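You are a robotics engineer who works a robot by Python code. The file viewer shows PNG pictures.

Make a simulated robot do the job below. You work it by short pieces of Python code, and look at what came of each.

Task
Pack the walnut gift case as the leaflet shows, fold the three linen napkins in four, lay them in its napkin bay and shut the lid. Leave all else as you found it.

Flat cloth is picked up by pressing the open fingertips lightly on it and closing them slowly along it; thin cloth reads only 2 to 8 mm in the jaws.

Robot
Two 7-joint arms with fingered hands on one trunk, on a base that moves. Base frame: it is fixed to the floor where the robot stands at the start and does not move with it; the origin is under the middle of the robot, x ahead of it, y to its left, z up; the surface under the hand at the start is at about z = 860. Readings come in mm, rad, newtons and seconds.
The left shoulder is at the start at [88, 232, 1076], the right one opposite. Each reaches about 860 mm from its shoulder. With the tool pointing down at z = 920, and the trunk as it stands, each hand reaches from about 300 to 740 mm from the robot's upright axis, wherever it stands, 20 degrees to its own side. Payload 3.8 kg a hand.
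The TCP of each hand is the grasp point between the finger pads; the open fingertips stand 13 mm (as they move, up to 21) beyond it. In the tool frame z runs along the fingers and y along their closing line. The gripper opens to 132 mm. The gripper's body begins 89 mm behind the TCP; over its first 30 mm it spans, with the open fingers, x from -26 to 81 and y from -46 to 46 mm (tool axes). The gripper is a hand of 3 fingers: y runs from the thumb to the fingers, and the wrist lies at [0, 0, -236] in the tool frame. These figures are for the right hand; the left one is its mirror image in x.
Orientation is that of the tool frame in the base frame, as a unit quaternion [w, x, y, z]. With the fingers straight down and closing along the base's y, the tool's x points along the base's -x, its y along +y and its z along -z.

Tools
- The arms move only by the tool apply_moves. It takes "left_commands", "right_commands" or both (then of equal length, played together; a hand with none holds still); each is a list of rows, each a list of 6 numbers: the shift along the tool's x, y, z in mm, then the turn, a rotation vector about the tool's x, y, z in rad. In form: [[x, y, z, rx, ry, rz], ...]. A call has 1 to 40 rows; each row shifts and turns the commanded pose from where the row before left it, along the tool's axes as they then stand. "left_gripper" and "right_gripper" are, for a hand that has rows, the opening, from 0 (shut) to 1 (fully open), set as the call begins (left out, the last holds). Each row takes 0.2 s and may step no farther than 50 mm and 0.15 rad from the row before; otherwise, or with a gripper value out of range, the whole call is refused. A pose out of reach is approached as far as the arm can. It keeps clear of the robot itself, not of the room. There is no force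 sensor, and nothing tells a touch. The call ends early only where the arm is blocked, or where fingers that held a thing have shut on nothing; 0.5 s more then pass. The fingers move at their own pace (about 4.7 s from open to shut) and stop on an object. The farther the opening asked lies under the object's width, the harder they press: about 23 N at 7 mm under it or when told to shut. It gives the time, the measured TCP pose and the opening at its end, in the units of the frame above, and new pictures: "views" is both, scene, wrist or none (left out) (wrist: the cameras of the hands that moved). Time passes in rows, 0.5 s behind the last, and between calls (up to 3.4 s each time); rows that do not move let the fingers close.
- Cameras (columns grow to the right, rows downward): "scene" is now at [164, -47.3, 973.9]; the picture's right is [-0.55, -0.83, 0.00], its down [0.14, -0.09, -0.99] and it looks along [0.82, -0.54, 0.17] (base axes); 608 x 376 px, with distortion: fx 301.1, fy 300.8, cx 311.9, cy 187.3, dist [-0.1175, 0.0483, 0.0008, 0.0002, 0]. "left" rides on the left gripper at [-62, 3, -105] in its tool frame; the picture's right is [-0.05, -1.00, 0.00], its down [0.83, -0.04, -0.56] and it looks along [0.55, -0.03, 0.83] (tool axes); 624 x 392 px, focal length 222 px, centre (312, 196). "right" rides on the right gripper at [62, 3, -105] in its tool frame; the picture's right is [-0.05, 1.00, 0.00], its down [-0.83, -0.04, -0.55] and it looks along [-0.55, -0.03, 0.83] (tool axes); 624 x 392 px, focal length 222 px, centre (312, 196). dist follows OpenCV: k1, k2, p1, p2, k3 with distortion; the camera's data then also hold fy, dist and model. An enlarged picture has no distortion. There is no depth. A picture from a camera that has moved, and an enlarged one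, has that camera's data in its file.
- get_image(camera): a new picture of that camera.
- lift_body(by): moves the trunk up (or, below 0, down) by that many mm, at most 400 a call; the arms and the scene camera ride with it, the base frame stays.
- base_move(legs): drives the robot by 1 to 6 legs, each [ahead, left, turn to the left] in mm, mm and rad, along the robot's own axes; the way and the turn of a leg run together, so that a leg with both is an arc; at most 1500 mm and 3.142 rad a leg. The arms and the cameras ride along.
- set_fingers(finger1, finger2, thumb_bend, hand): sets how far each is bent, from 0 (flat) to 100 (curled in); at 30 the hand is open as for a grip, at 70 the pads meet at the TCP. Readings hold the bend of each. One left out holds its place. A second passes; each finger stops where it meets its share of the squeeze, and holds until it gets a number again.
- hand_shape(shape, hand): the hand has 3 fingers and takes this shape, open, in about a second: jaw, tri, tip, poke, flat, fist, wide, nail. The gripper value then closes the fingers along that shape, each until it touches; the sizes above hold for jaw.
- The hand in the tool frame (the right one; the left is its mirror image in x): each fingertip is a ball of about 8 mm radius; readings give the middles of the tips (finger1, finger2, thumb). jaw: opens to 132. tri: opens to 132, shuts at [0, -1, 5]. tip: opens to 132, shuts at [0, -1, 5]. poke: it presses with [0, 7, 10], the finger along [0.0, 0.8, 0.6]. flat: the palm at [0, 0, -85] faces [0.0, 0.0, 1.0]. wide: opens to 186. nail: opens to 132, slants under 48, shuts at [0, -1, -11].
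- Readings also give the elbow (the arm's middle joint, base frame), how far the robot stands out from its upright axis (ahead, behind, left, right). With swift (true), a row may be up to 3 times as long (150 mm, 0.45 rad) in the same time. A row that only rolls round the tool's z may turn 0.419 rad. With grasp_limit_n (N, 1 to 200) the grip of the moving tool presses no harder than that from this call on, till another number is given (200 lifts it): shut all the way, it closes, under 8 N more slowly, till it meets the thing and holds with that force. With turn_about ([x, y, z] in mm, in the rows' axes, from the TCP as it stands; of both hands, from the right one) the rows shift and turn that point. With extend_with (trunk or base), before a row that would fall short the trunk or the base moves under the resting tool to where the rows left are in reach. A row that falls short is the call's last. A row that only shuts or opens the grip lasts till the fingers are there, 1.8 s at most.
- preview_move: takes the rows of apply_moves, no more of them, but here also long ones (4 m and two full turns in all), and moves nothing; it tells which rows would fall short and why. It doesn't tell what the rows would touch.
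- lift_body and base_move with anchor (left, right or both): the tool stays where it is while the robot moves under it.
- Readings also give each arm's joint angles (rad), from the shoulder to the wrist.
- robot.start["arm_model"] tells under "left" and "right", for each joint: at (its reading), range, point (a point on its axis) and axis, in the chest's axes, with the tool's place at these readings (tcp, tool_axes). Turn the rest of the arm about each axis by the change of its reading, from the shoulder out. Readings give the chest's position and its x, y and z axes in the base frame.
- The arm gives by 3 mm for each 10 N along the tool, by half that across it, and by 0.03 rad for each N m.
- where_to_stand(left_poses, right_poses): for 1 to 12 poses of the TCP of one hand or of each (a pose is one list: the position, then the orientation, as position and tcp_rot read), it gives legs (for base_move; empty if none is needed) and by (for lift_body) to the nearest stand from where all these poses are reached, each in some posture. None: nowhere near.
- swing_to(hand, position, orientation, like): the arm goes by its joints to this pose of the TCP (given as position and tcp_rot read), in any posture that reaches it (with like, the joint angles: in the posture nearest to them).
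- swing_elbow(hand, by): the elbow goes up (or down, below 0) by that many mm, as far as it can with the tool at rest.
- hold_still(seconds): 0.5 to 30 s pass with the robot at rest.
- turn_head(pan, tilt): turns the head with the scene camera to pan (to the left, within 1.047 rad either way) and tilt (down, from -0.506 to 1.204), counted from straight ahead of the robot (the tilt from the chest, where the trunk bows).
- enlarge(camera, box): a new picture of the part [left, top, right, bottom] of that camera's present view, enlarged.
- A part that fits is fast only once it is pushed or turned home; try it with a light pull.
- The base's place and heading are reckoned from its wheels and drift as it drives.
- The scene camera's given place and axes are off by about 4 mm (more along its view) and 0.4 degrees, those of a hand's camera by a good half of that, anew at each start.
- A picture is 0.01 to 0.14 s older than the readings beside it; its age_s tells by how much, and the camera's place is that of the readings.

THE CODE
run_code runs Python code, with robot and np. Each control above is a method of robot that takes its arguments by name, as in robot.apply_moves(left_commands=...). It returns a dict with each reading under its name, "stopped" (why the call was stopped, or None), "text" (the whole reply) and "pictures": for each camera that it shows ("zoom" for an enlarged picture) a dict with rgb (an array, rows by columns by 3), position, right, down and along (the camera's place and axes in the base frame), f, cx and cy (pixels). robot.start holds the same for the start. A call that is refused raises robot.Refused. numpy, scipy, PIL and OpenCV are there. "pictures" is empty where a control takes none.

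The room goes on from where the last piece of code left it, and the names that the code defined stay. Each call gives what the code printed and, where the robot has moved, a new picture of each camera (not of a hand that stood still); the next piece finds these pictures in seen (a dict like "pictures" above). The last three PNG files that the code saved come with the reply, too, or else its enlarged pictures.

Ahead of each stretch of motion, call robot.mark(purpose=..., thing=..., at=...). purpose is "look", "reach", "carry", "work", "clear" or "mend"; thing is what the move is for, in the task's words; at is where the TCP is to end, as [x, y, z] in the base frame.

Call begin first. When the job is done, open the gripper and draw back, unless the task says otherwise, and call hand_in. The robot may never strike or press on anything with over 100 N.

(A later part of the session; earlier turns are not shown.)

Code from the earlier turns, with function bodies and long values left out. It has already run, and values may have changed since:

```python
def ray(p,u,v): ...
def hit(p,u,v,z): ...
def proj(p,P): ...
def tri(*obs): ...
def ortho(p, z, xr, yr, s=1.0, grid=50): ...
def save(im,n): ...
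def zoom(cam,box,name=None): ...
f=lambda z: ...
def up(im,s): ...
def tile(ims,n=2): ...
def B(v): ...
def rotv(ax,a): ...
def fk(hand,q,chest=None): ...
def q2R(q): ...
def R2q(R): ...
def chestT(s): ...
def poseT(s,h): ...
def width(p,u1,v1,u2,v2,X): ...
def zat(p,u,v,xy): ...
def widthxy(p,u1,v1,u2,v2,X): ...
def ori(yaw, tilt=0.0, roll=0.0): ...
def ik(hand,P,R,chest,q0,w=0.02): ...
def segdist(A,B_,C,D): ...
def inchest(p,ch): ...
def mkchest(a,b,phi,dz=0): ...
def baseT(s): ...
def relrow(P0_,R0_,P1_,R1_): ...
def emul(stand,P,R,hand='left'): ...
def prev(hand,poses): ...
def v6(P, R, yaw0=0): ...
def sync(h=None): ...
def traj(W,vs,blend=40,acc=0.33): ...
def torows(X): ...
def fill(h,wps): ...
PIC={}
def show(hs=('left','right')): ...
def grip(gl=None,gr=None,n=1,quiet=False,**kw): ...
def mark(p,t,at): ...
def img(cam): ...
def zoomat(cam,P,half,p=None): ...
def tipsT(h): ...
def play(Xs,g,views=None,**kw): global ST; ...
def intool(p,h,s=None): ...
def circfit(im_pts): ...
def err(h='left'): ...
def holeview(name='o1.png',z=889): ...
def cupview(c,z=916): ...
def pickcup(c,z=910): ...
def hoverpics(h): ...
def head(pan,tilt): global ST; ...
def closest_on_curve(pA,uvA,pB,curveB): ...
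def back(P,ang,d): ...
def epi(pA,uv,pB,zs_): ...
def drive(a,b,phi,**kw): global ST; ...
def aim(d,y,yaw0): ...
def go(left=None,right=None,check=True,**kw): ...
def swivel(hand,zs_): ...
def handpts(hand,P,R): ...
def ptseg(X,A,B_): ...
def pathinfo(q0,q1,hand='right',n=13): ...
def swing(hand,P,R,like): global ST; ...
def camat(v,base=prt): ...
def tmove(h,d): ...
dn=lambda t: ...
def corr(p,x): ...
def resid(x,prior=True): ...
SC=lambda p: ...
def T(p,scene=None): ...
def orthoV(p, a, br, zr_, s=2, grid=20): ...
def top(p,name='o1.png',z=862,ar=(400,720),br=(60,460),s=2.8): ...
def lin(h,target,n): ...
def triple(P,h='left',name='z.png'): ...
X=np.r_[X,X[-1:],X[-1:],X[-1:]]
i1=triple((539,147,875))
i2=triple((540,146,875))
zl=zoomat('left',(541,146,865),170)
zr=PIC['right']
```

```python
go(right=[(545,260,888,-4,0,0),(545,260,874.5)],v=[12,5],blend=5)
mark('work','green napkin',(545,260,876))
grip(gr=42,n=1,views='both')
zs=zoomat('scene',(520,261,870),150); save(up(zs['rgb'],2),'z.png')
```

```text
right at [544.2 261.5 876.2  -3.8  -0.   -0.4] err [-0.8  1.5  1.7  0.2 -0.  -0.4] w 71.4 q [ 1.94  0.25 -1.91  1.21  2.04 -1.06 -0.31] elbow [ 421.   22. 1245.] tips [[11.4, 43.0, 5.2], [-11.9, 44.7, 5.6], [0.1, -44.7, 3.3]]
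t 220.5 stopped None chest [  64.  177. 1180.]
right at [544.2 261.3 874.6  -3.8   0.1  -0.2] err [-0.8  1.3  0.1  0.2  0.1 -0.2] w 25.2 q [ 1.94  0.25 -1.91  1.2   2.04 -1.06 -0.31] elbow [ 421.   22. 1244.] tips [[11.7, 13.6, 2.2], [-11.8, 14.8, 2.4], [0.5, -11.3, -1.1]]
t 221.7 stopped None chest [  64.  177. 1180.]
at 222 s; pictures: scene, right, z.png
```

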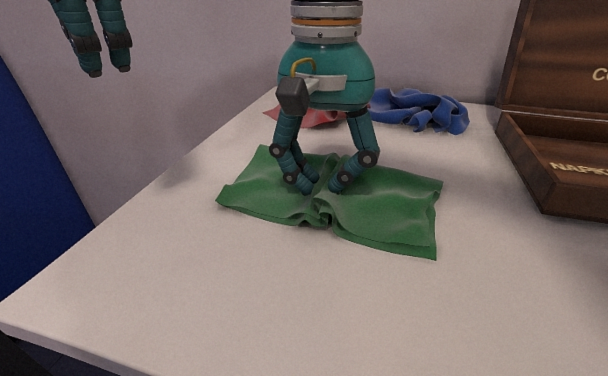

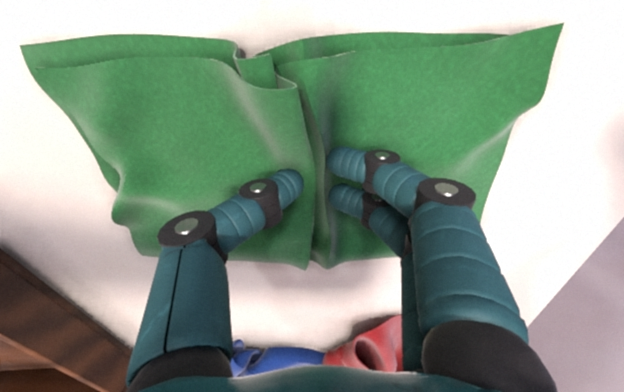

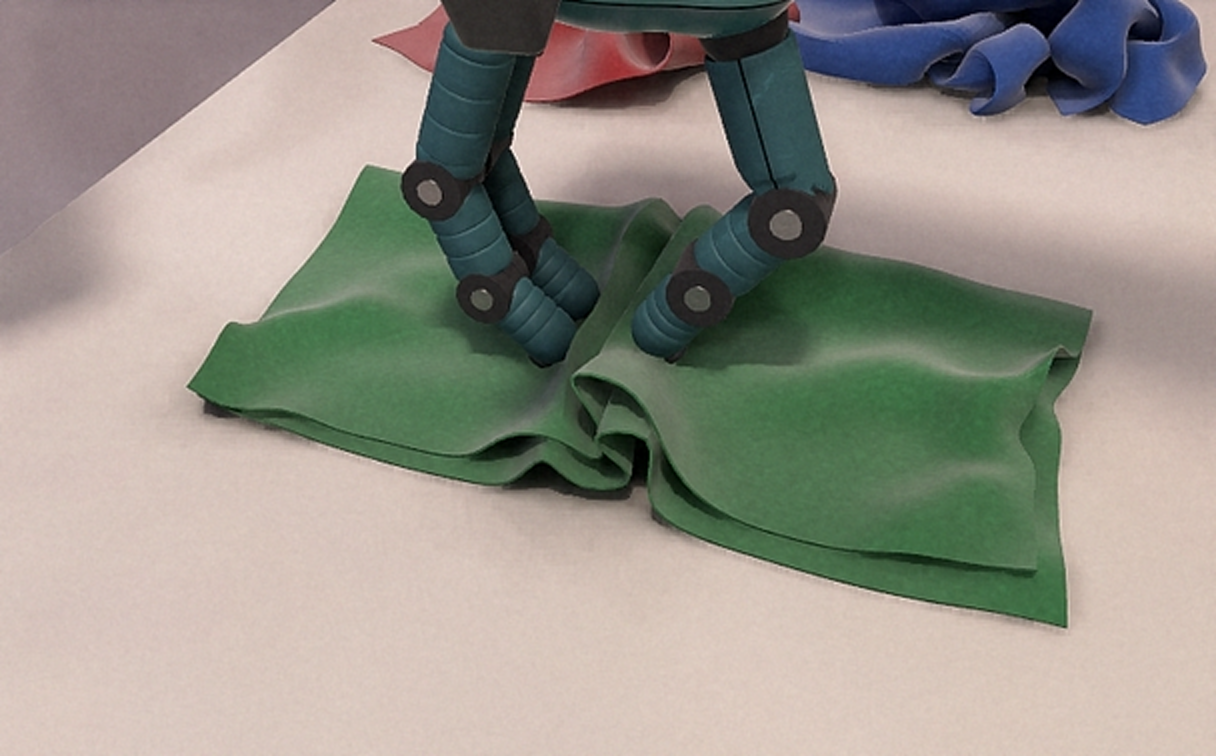

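```python
play({'right':np.r_[lin('right',(545,260,872.5),2),lin('right',(545,260,872.5),1)[[1,1,1,1,1]]]},{'right':0}); show(['right'])
i1=zoomat('scene',(520,261,880),110)
mark('carry','green napkin',(545,260,1030))
go(right=[(545,260,920)],v=8,views='both')
i2=zoomat('scene',(520,261,885),130)
save(tile([i1['rgb'],i2['rgb']]),'z.png')
```

```text
right at [544.3 261.3 875.3  -3.9   0.1  -0.2] err [-0.7  1.3  2.8  0.1  0.1 -0.2] w 13.3 q [ 1.94  0.25 -1.91  1.2   2.04 -1.06 -0.31] elbow [ 421.   23. 1244.] tips [[12.1, 8.6, 3.2], [-11.9, 10.4, 2.1], [0.2, -7.7, 0.3]]
t 223.7 stopped None chest [  64.  177. 1180.]
right at [544.  261.  920.1  -3.7  -0.   -0.4] err [-1.   1.   0.1  0.3 -0.  -0.4] w 8.9 q [ 2.01  0.3  -1.87  1.24  2.08 -1.12 -0.32] elbow [ 416.   16. 1273.] tips [[11.9, 8.8, 4.2], [-12.0, 8.9, 3.6], [-0.5, -7.4, 1.1]]
t 225.5 stopped None chest [  63.  177. 1180.]
at 226 s; pictures: scene, right, z.png
```

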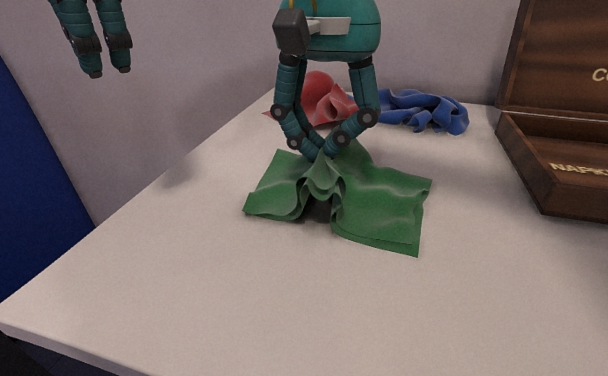

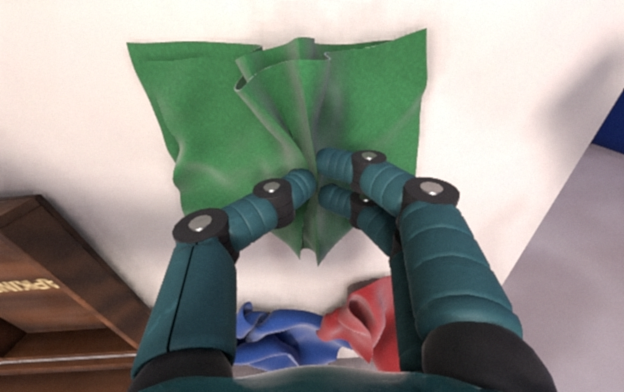

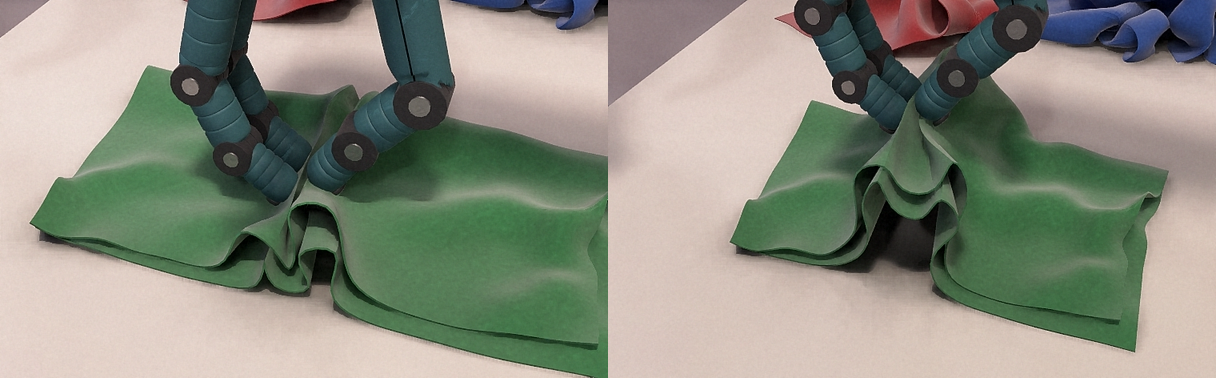

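```python
top(PIC['right'],z=864,ar=(440,660),br=(120,400),s=3.6)
za=T(zoom('right',[215,20,405,139])); zb=T(zoom('right',[250,200,370,275])); zc=zoomat('left',(545,262,900),70); zd=zoomat('scene',(510,262,895),55)
save(tile([za['rgb'],zb['rgb'],zc['rgb'],zd['rgb']]),'z.png')
```

```text
at 226 s; pictures: o1.png, z.png
```

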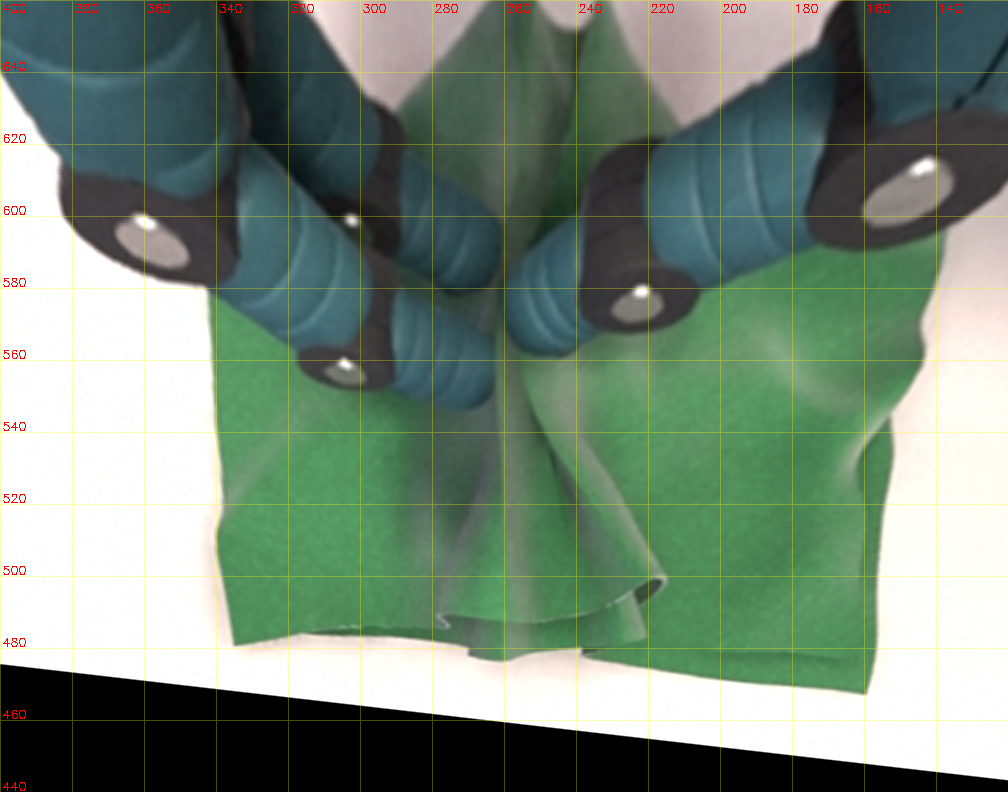

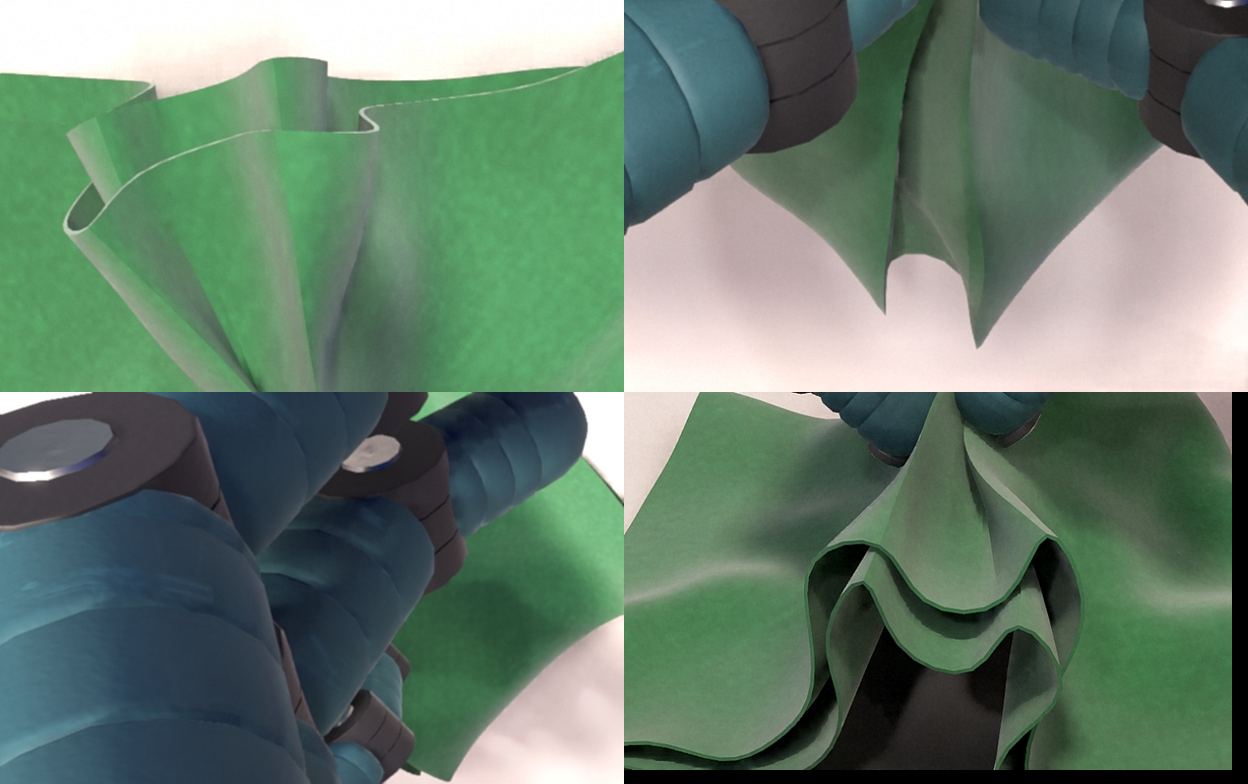

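```python
mark('mend','green napkin',(543,185,877))
go(right=[(545,260,912)],v=1.5,gr=44,check=False,quiet=True)
go(left=[(500,450,1000,130,0,0),(545,360,950,90,0,0),(547,335,925)],right=[(545,258,965),(541,188,965),(541,186,915)],v=[25,25,20],blend=22,gl=56,gr=30,views='both')
top(PIC['scene'],z=864,ar=(440,660),br=(120,400),s=3.6)
```

```text
left at [546.6 334.5 925.1  90.2   0.2  -0.1] err [-0.4 -0.5  0.1  0.2  0.2 -0.1] w 55.5 q [ 1.79  0.95 -1.71  1.71 -1.37  1.21  1.05] elbow [ 382.  565. 1261.] tips [[-11.7, 35.8, 4.6], [12.7, 34.8, 5.4], [-0.2, -36.8, 3.5]]
right at [539.8 187.2 914.6  -3.8  -0.1  -0.2] err [-1.2  1.2 -0.4  0.2 -0.1 -0.2] w 29.6 q [ 2.02  0.5  -1.94  1.49  2.03 -1.02 -0.31] elbow [ 420.  -48. 1294.] tips [[12.1, 23.6, 5.0], [-11.4, 23.0, 5.8], [-0.4, -24.1, 3.7]]
t 231.3 stopped None chest [  64.  178. 1180.]
at 231 s; pictures: scene, right, left, o1.png
```

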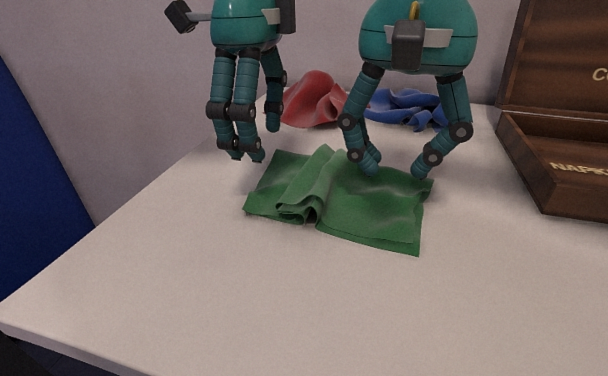

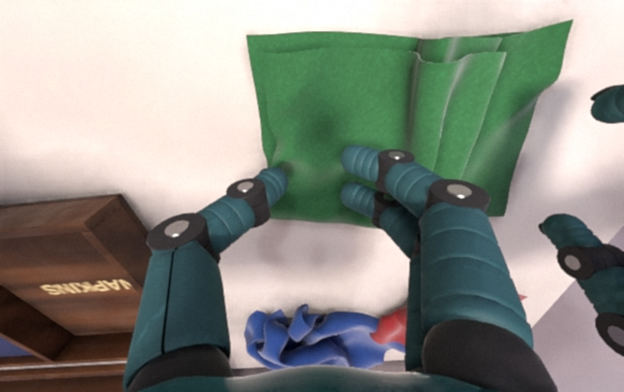

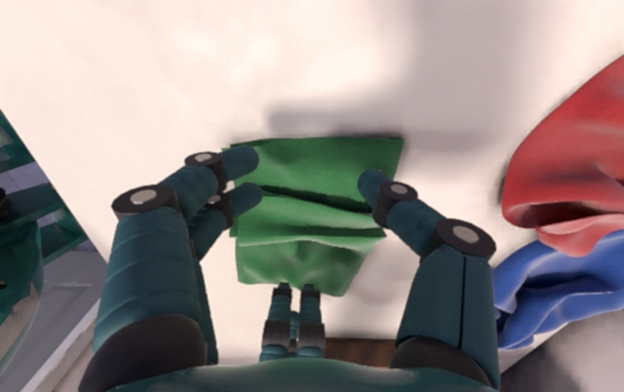

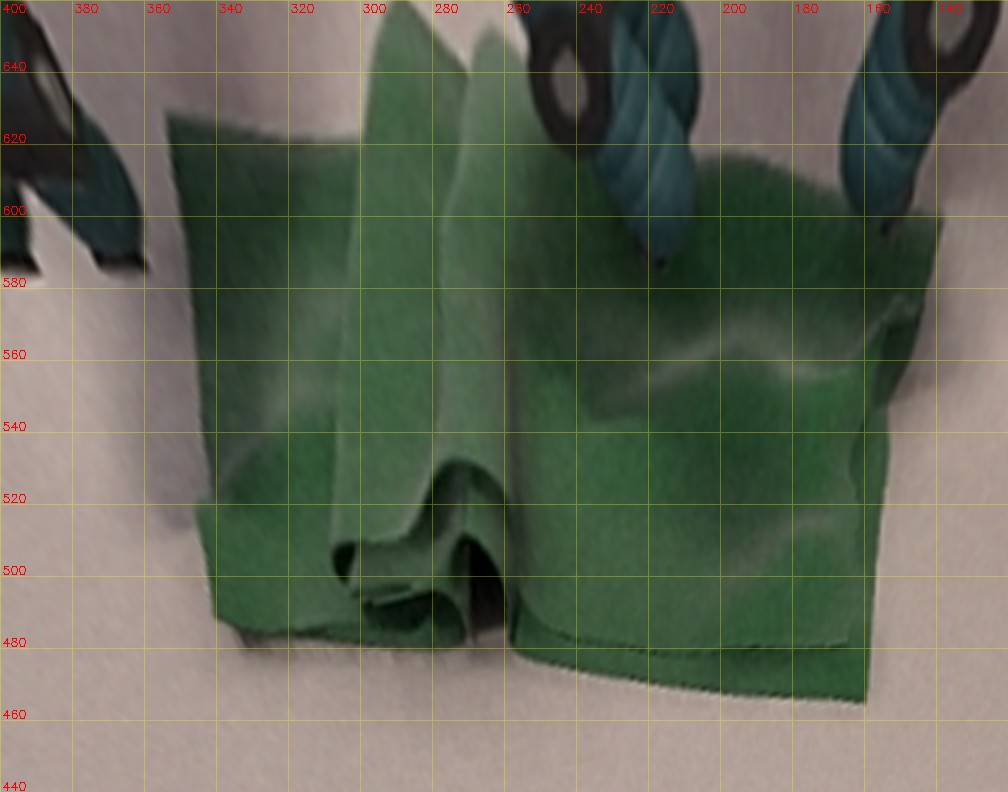

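```python
go(left=[(547,324,890),(547,324,875)],right=[(541,190,890),(541,190,874)],v=[14,6],blend=5)
mark('mend','green napkin',(552,412,876))
go(left=[(552,410,875)],v=8,views='both')
top(PIC['scene'],z=864,ar=(440,660),br=(120,470),s=3.2)
```

```text
left at [546.6 323.7 877.9  90.2   0.2  -0.1] err [-0.4 -0.3  2.9  0.2  0.2 -0.1] w 55.9 q [ 1.72  0.87 -1.74  1.66 -1.44  1.14  1.08] elbow [ 394.  551. 1234.] tips [[-11.7, 35.8, 4.6], [11.8, 36.1, 4.2], [-0.2, -36.8, 3.5]]
right at [540.7 191.2 876.5  -3.9  -0.2  -0.3] err [-0.3  1.2  2.5  0.1 -0.2 -0.3] w 30.0 q [ 1.95  0.45 -1.96  1.44  1.98 -0.98 -0.29] elbow [ 426.  -39. 1267.] tips [[12.1, 23.6, 5.0], [-11.4, 23.0, 5.8], [0.2, -23.0, 4.2]]
t 232.9 stopped None chest [  63.  177. 1180.]
left at [550.9 407.8 877.8  90.2   0.3  -0.2] err [-1.1 -2.2  2.8  0.2  0.3 -0.2] w 56.2 q [ 1.68  1.06 -1.76  1.69 -1.42  1.12  0.91] elbow [ 363.  603. 1239.] tips [[-11.7, 35.8, 4.6], [11.8, 36.1, 4.2], [-0.2, -36.8, 3.5]]
t 235.5 stopped None chest [  63.  177. 1180.]
at 236 s; pictures: scene, right, left, o1.png
```

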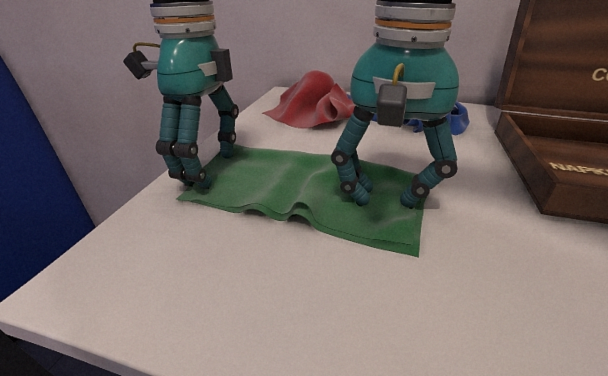

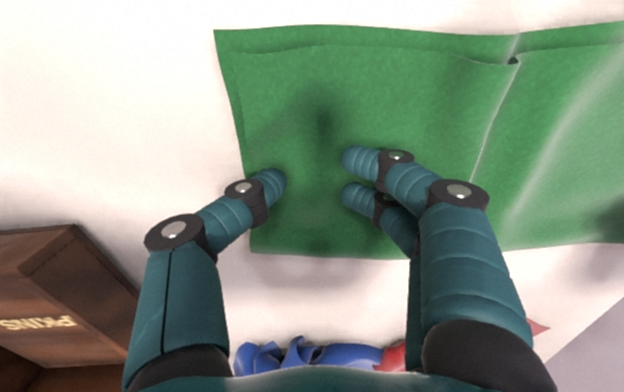

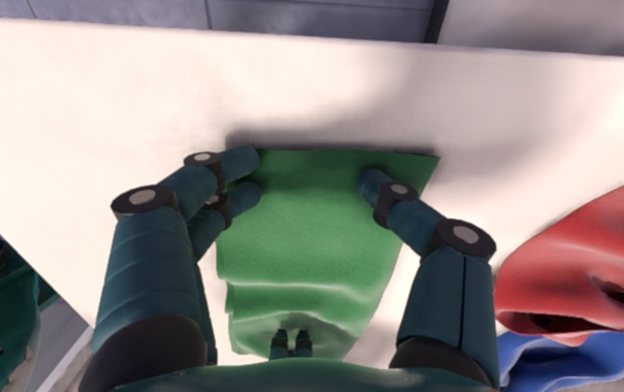

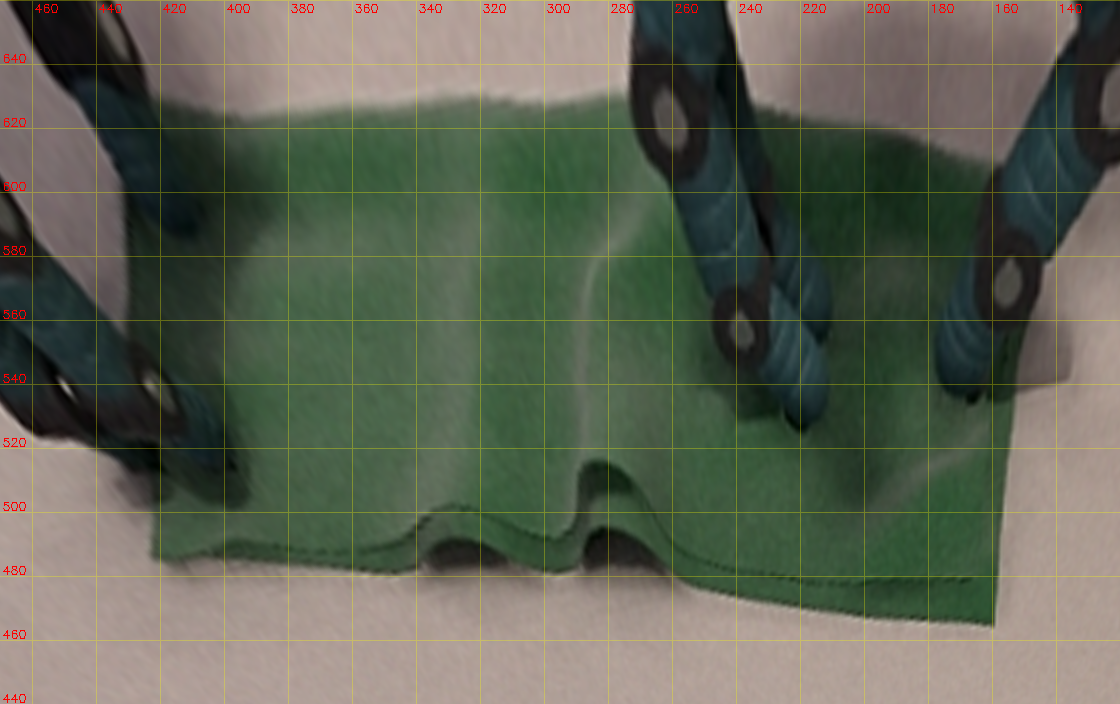

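```python
go(left=[(554,422,875,82,0,0)],v=5,views='both')
top(PIC['scene'],z=864,ar=(440,660),br=(120,470),s=3.2)
```

```text
left at [553.1 419.9 878.   82.2   0.2  -0.3] err [-0.9 -2.1  3.   0.2  0.2 -0.3] w 55.9 q [ 1.67  1.08 -1.75  1.68 -1.42  1.13  0.73] elbow [ 358.  609. 1238.] tips [[-12.2, 35.7, 5.1], [11.8, 36.1, 4.2], [-0.2, -36.8, 3.5]]
t 237.8 stopped None chest [  63.  177. 1180.]
at 238 s; pictures: scene, left, o1.png
```

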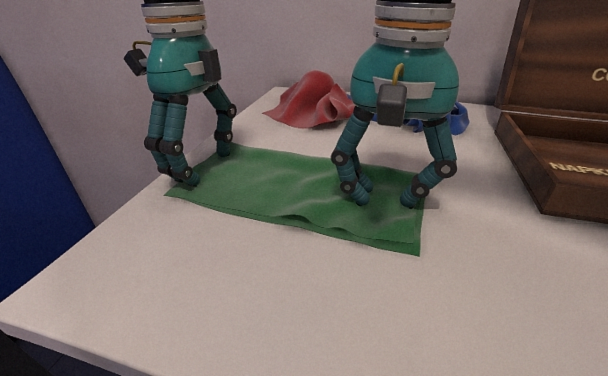

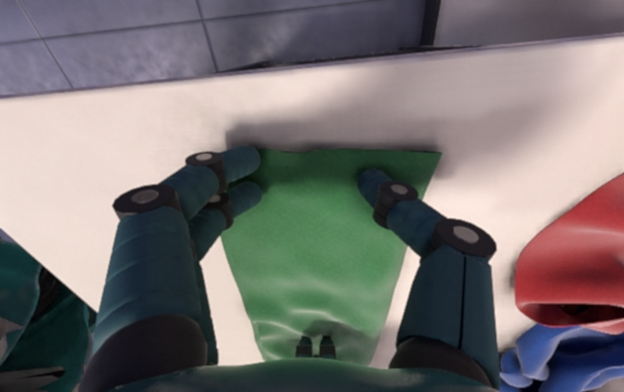

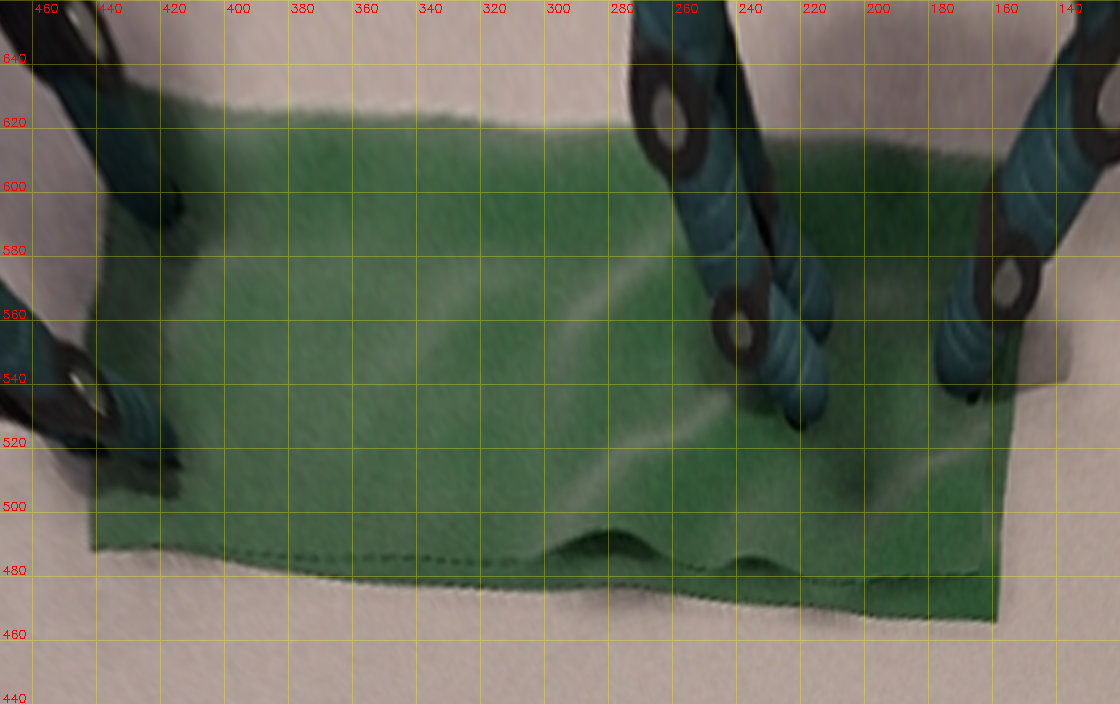

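```python
mark('reach','green napkin',(538,297,876))
go(left=[(554,422,910),(520,470,1000,100,0,0),(510,475,1010)],right=[(541,190,910),(539,296,925,-5,0,0),(539,296,900)],v=[15,28,15],blend=15,gr=42,views='both')
top(PIC['right'],z=864,ar=(440,660),br=(130,470),s=3.3)
```

```text
left at [ 509.2  474.9 1010.3   99.8    0.2   -0.1] err [-0.8 -0.1  0.3 -0.2  0.2 -0.1] w 55.9 q [ 1.9   1.39 -1.72  1.88 -1.27  1.35  0.95] elbow [ 283.  661. 1304.] tips [[-12.2, 36.4, 5.0], [12.6, 35.6, 6.5], [-0.2, -36.8, 3.5]]
right at [537.9 297.2 900.2  -4.7  -0.1  -0.2] err [-1.1  1.2  0.2  0.3 -0.1 -0.2] w 42.9 q [ 1.98  0.17 -1.87  1.11  2.09 -1.12 -0.3 ] elbow [ 410.   51. 1251.] tips [[12.2, 28.9, 5.1], [-12.2, 28.8, 5.0], [0.4, -30.4, 3.8]]
t 240.0 stopped None chest [  64.  178. 1180.]
at 240 s; pictures: scene, right, left, o1.png
```

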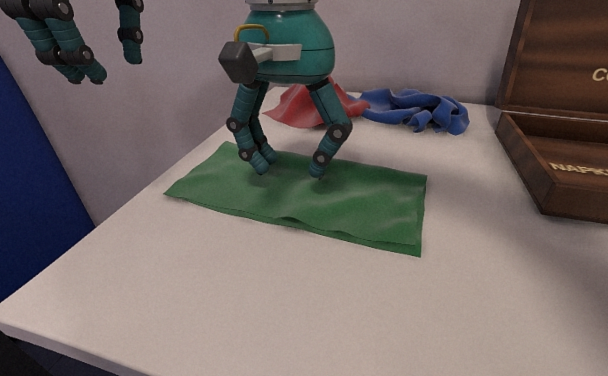

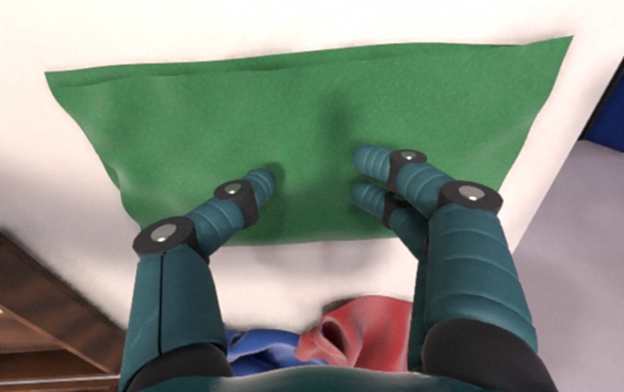

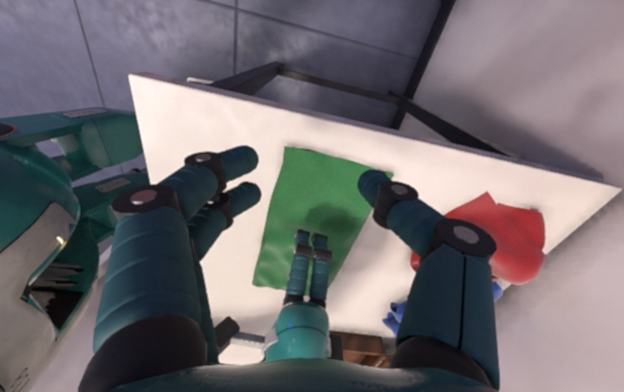

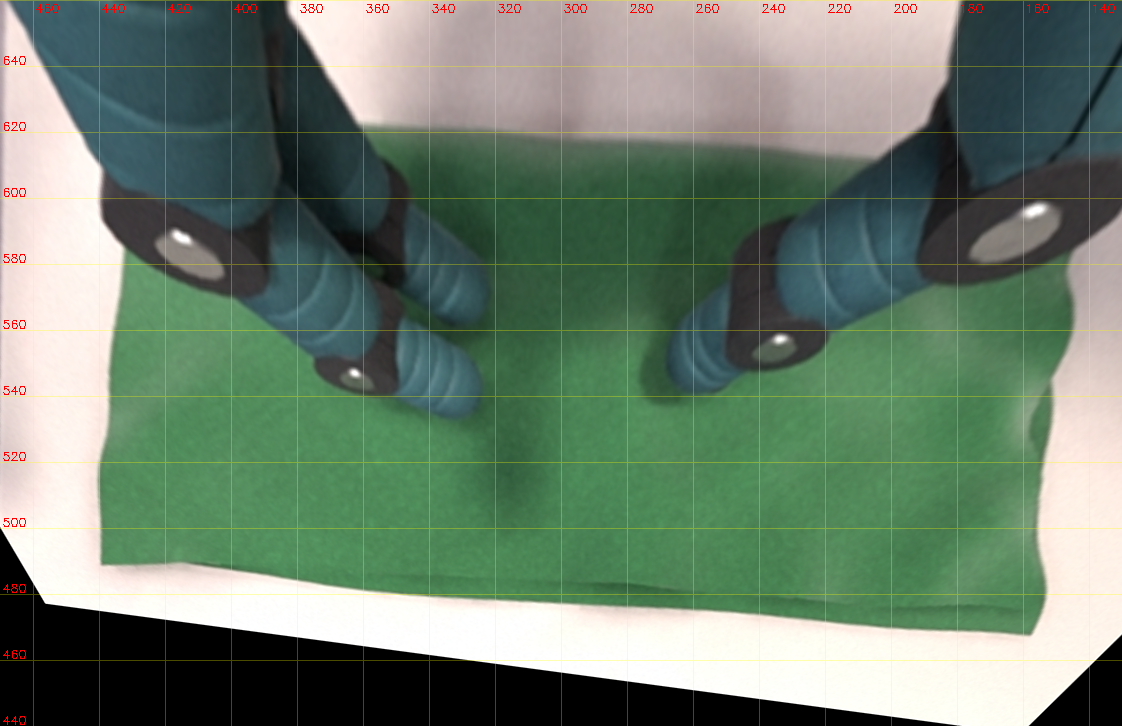

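```python
go(right=[(539,294,884,-5,0,-2),(539,294,873.5)],v=[10,5],blend=4)
mark('work','green napkin',(537,271,875))
X=lin('right',(537,271,873.5),8); X=np.r_[X,X[-1:],X[-1:]]
play({'right':X},{'right':0},views='both'); show(['right'])
i1=zoomat('scene',(510,280,880),130); save(up(i1['rgb'],2),'z.png')
```

```text
right at [538.6 295.  876.6  -4.8  -0.1  -2. ] err [-0.4  1.   3.1  0.2 -0.1 -0. ] w 43.3 q [ 1.93  0.17 -1.88  1.12  2.05 -1.06 -0.29] elbow [ 415.   44. 1237.] tips [[12.2, 28.9, 5.1], [-12.2, 28.8, 5.0], [0.4, -30.4, 3.8]]
t 241.3 stopped None chest [  63.  177. 1180.]
right at [536.2 273.3 877.9  -4.8  -0.1  -2.5] err [-0.8  2.3  4.4  0.2 -0.1 -0.5] w 0.0 q [ 1.96  0.25 -1.91  1.24  2.05 -1.01 -0.27] elbow [ 420.   23. 1250.] tips [[12.3, 6.2, 6.2], [-12.3, 5.4, 6.6], [0.1, -7.8, 5.2]]
t 243.7 stopped None chest [  63.  177. 1180.]
at 244 s; pictures: scene, right, z.png
```

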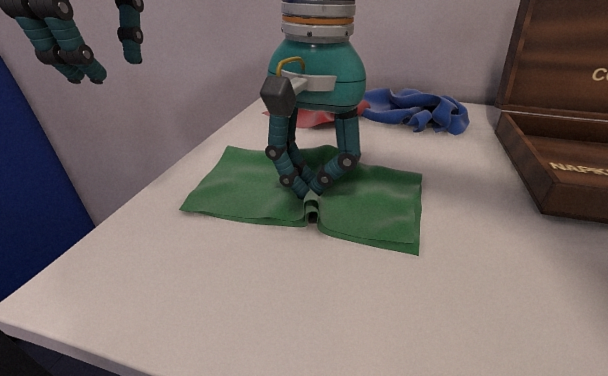

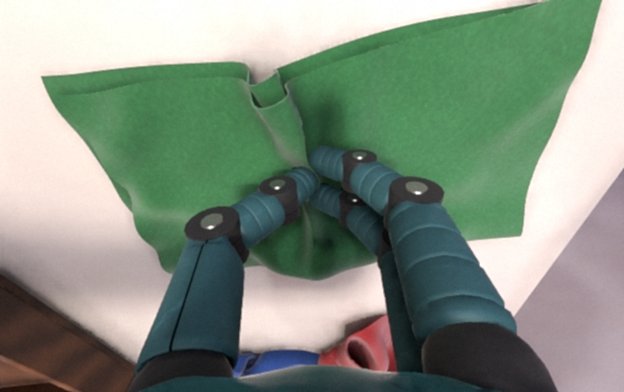

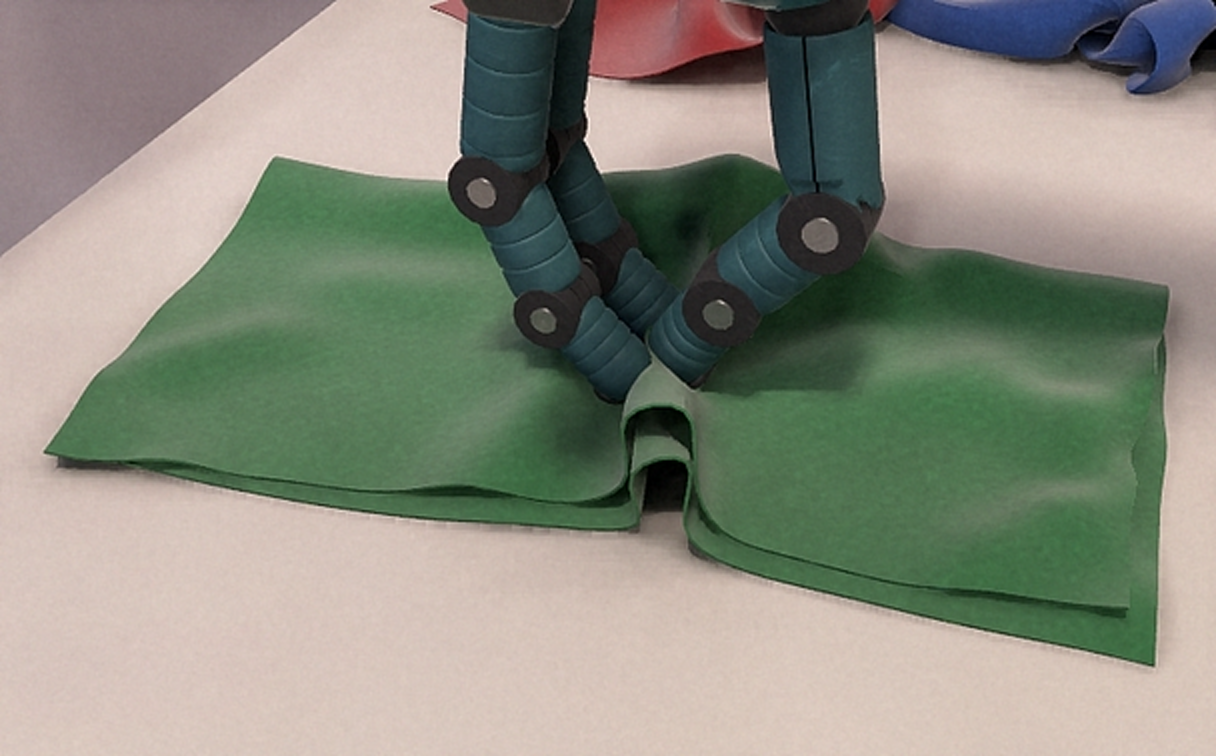

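```python
mark('carry','green napkin',(537,271,1030))
go(right=[(537,271,920,-5,0,0)],v=8,views='both')
i1=zoomat('scene',(510,275,885),130); save(up(i1['rgb'],2),'z.png')
top(PIC['right'],z=864,ar=(440,660),br=(130,470),s=3.3)
```

```text
right at [536.  272.2 920.7  -4.8   0.2  -0.5] err [-1.   1.2  0.7  0.2  0.2 -0.5] w 0.0 q [ 2.02  0.27 -1.86  1.24  2.08 -1.12 -0.28] elbow [ 416.   23. 1272.] tips [[12.0, 4.6, 6.0], [-12.0, 4.2, 4.4], [0.0, -6.2, 3.9]]
t 245.9 stopped None chest [  64.  177. 1180.]
at 246 s; pictures: scene, right, z.png, o1.png
```

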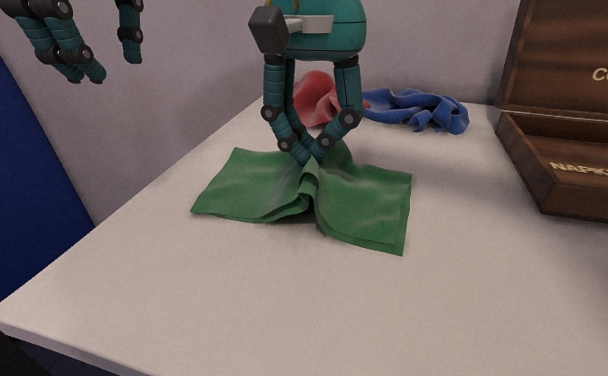

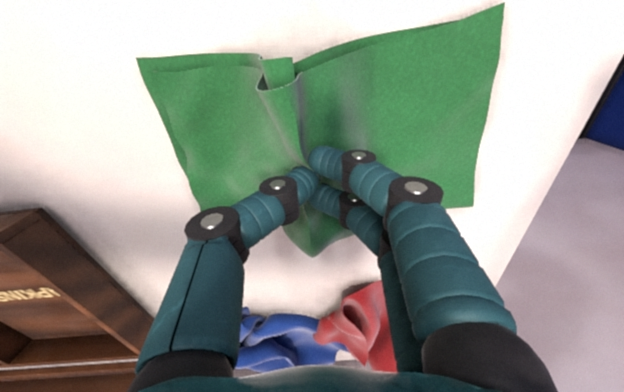

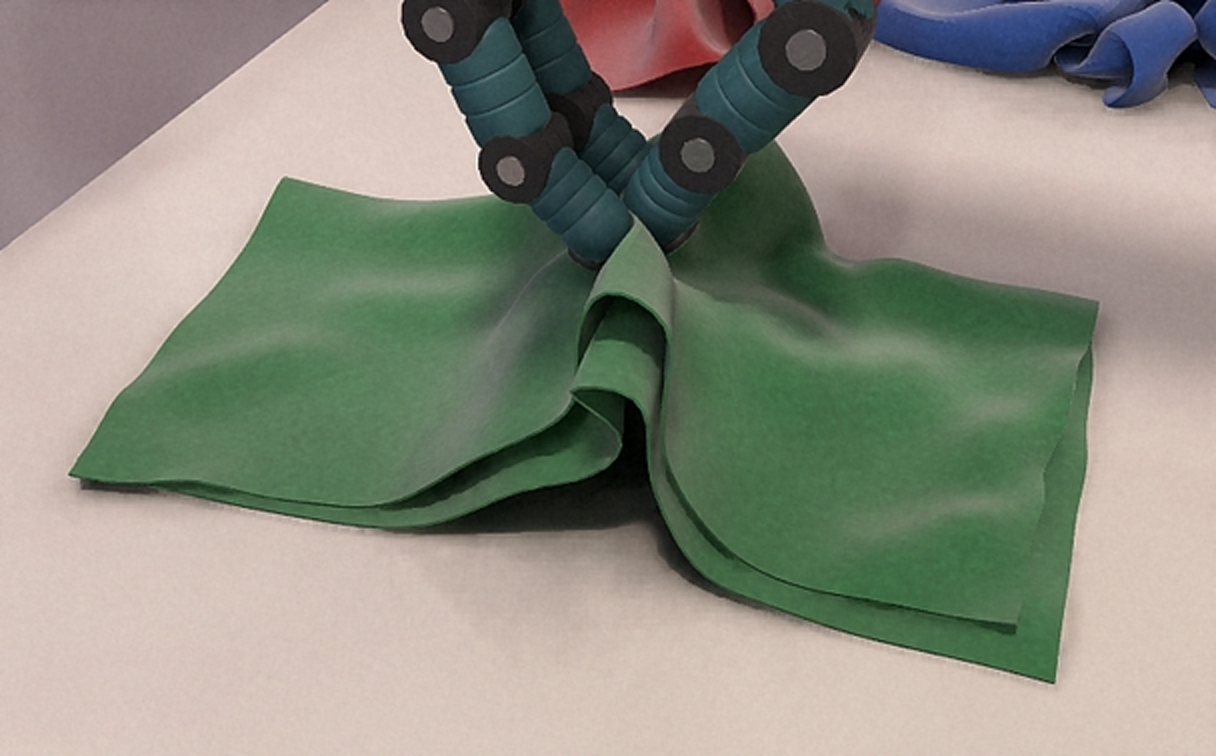

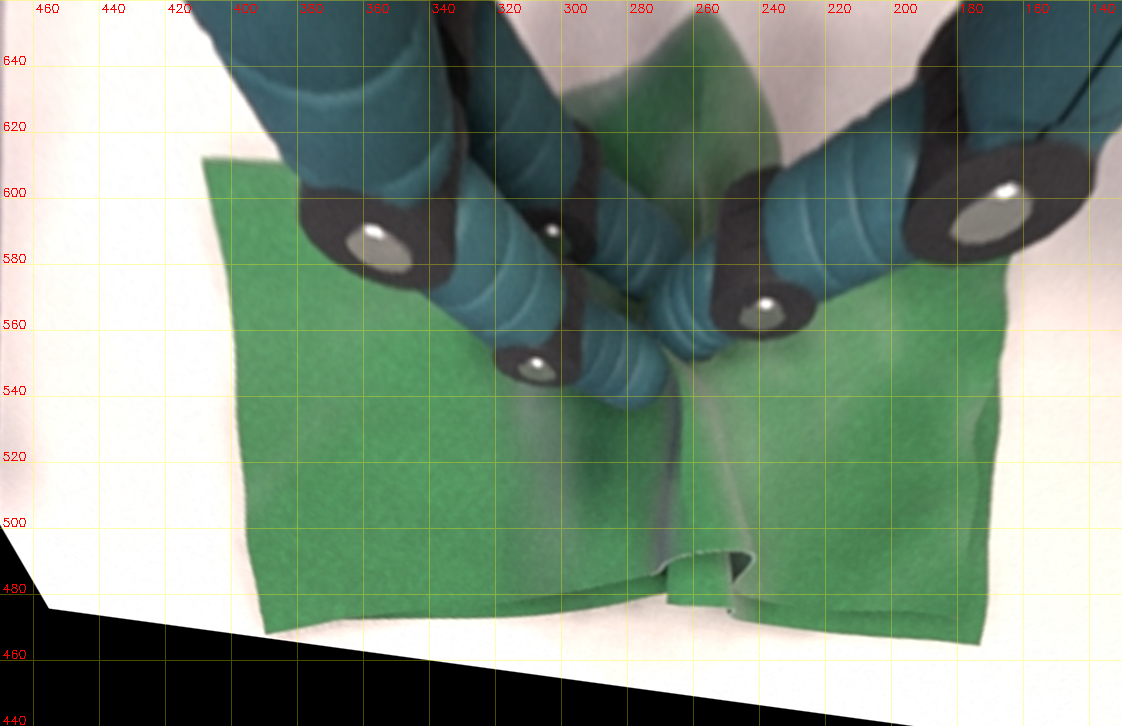

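```python
mark('mend','green napkin',(538,282,876))
go(right=[(537,273,886)],v=10,quiet=True)
go(right=[(537,276,890),(538,281,893,-2,0,0)],v=1.2,gr=54,views='both',check=False)
i1=zoomat('scene',(510,275,885),130); save(up(i1['rgb'],2),'z.png')
top(PIC['right'],z=864,ar=(440,660),br=(130,470),s=3.3)
```

```text
right at [537.3 282.5 893.5  -1.9   0.2  -0.4] err [-0.7  1.5  0.5  0.1  0.2 -0.4] w 54.4 q [ 1.97  0.22 -1.88  1.17  2.06 -1.1  -0.34] elbow [ 417.   36. 1251.] tips [[11.8, 35.0, 4.2], [-12.2, 35.4, 5.3], [-0.1, -35.6, 4.0]]
t 250.9 stopped None chest [  64.  177. 1180.]
at 251 s; pictures: scene, right, z.png, o1.png
```

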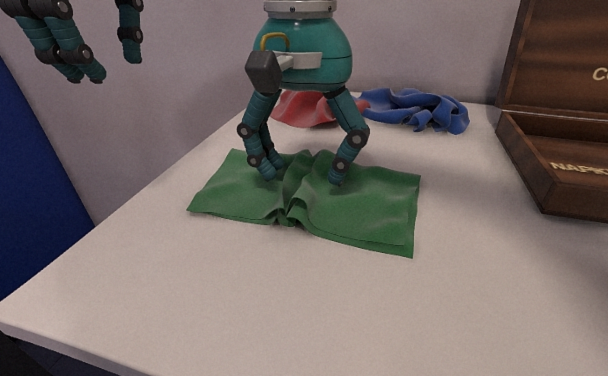

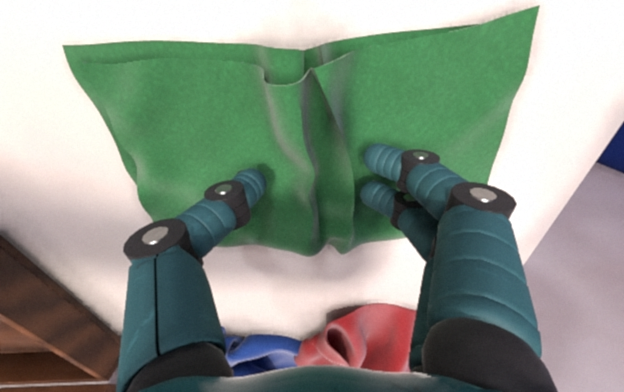

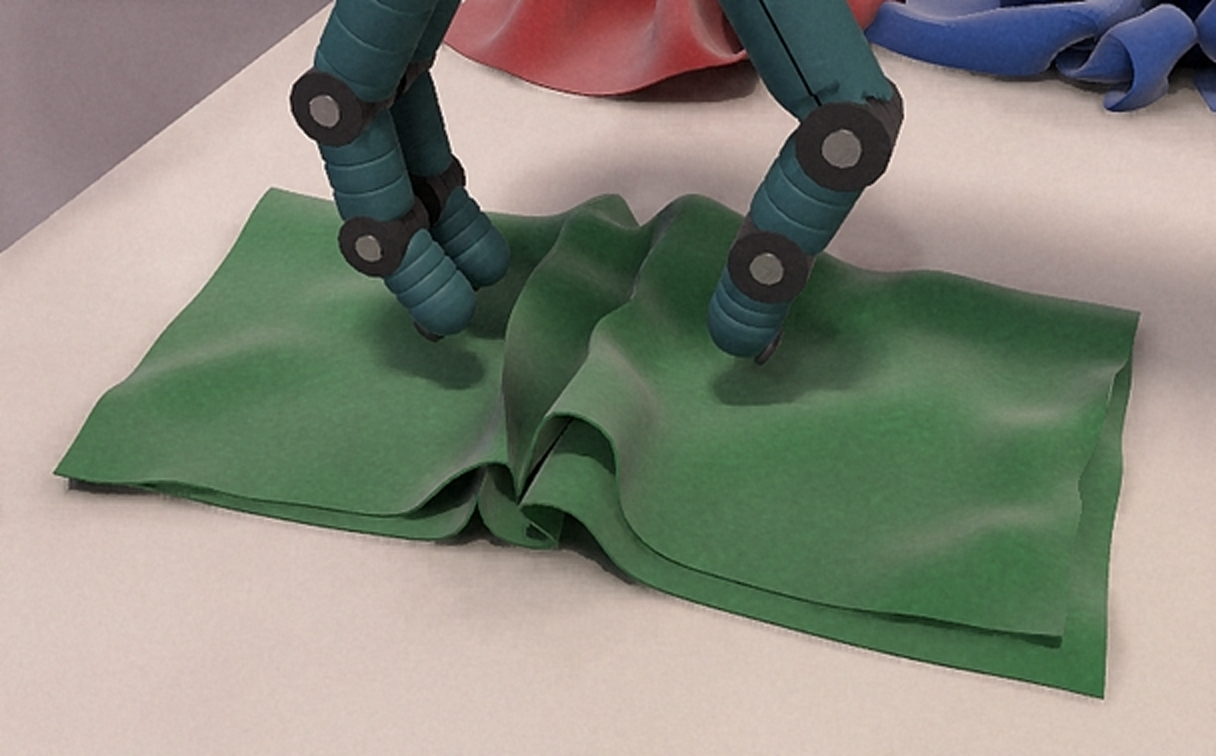

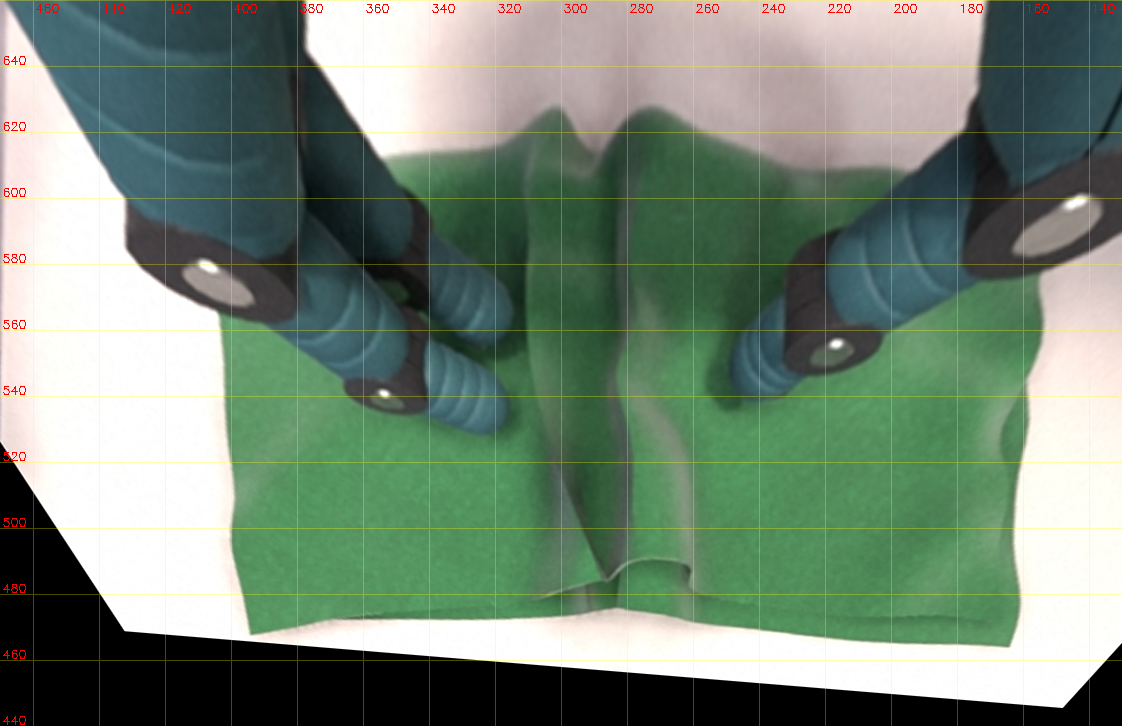

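```python
mark('mend','green napkin',(540,367,876))
go(left=[(520,460,1000,70,0,0),(538,375,950,0,0,0),(539,367,915,-1,0,0),(539,367,890),(539,367,875)],right=[(538,278,925),(536,200,925,-3,0,0),(535,192,905),(535,192,888),(535,192,874.5)],v=[28,28,20,12,5],blend=[20,20,10,4],gl=40,gr=30,views='both')
zl=PIC['left']; top(zl,z=864,ar=(440,660),br=(130,470),s=3.3)
```

```text
left at [538.4 366.2 878.   -0.8   0.1  -0.1] err [-0.6 -0.8  3.   0.2  0.1 -0.1] w 39.6 q [ 1.64  0.99 -1.67  1.73 -1.49  1.18 -0.55] elbow [ 374.  588. 1226.] tips [[-12.3, 28.6, 5.4], [11.8, 27.8, 4.6], [-0.3, -29.0, 3.3]]
right at [534.5 194.1 876.8  -2.9  -0.1  -0.5] err [-0.5  2.1  2.3  0.1 -0.1 -0.5] w 29.6 q [ 1.95  0.45 -1.96  1.46  1.97 -0.97 -0.29] elbow [ 425.  -38. 1269.] tips [[11.8, 22.1, 4.4], [-12.6, 22.4, 5.1], [-0.3, -24.0, 4.0]]
t 256.6 stopped None chest [  62.  177. 1181.]
at 257 s; pictures: scene, right, left, o1.png
```

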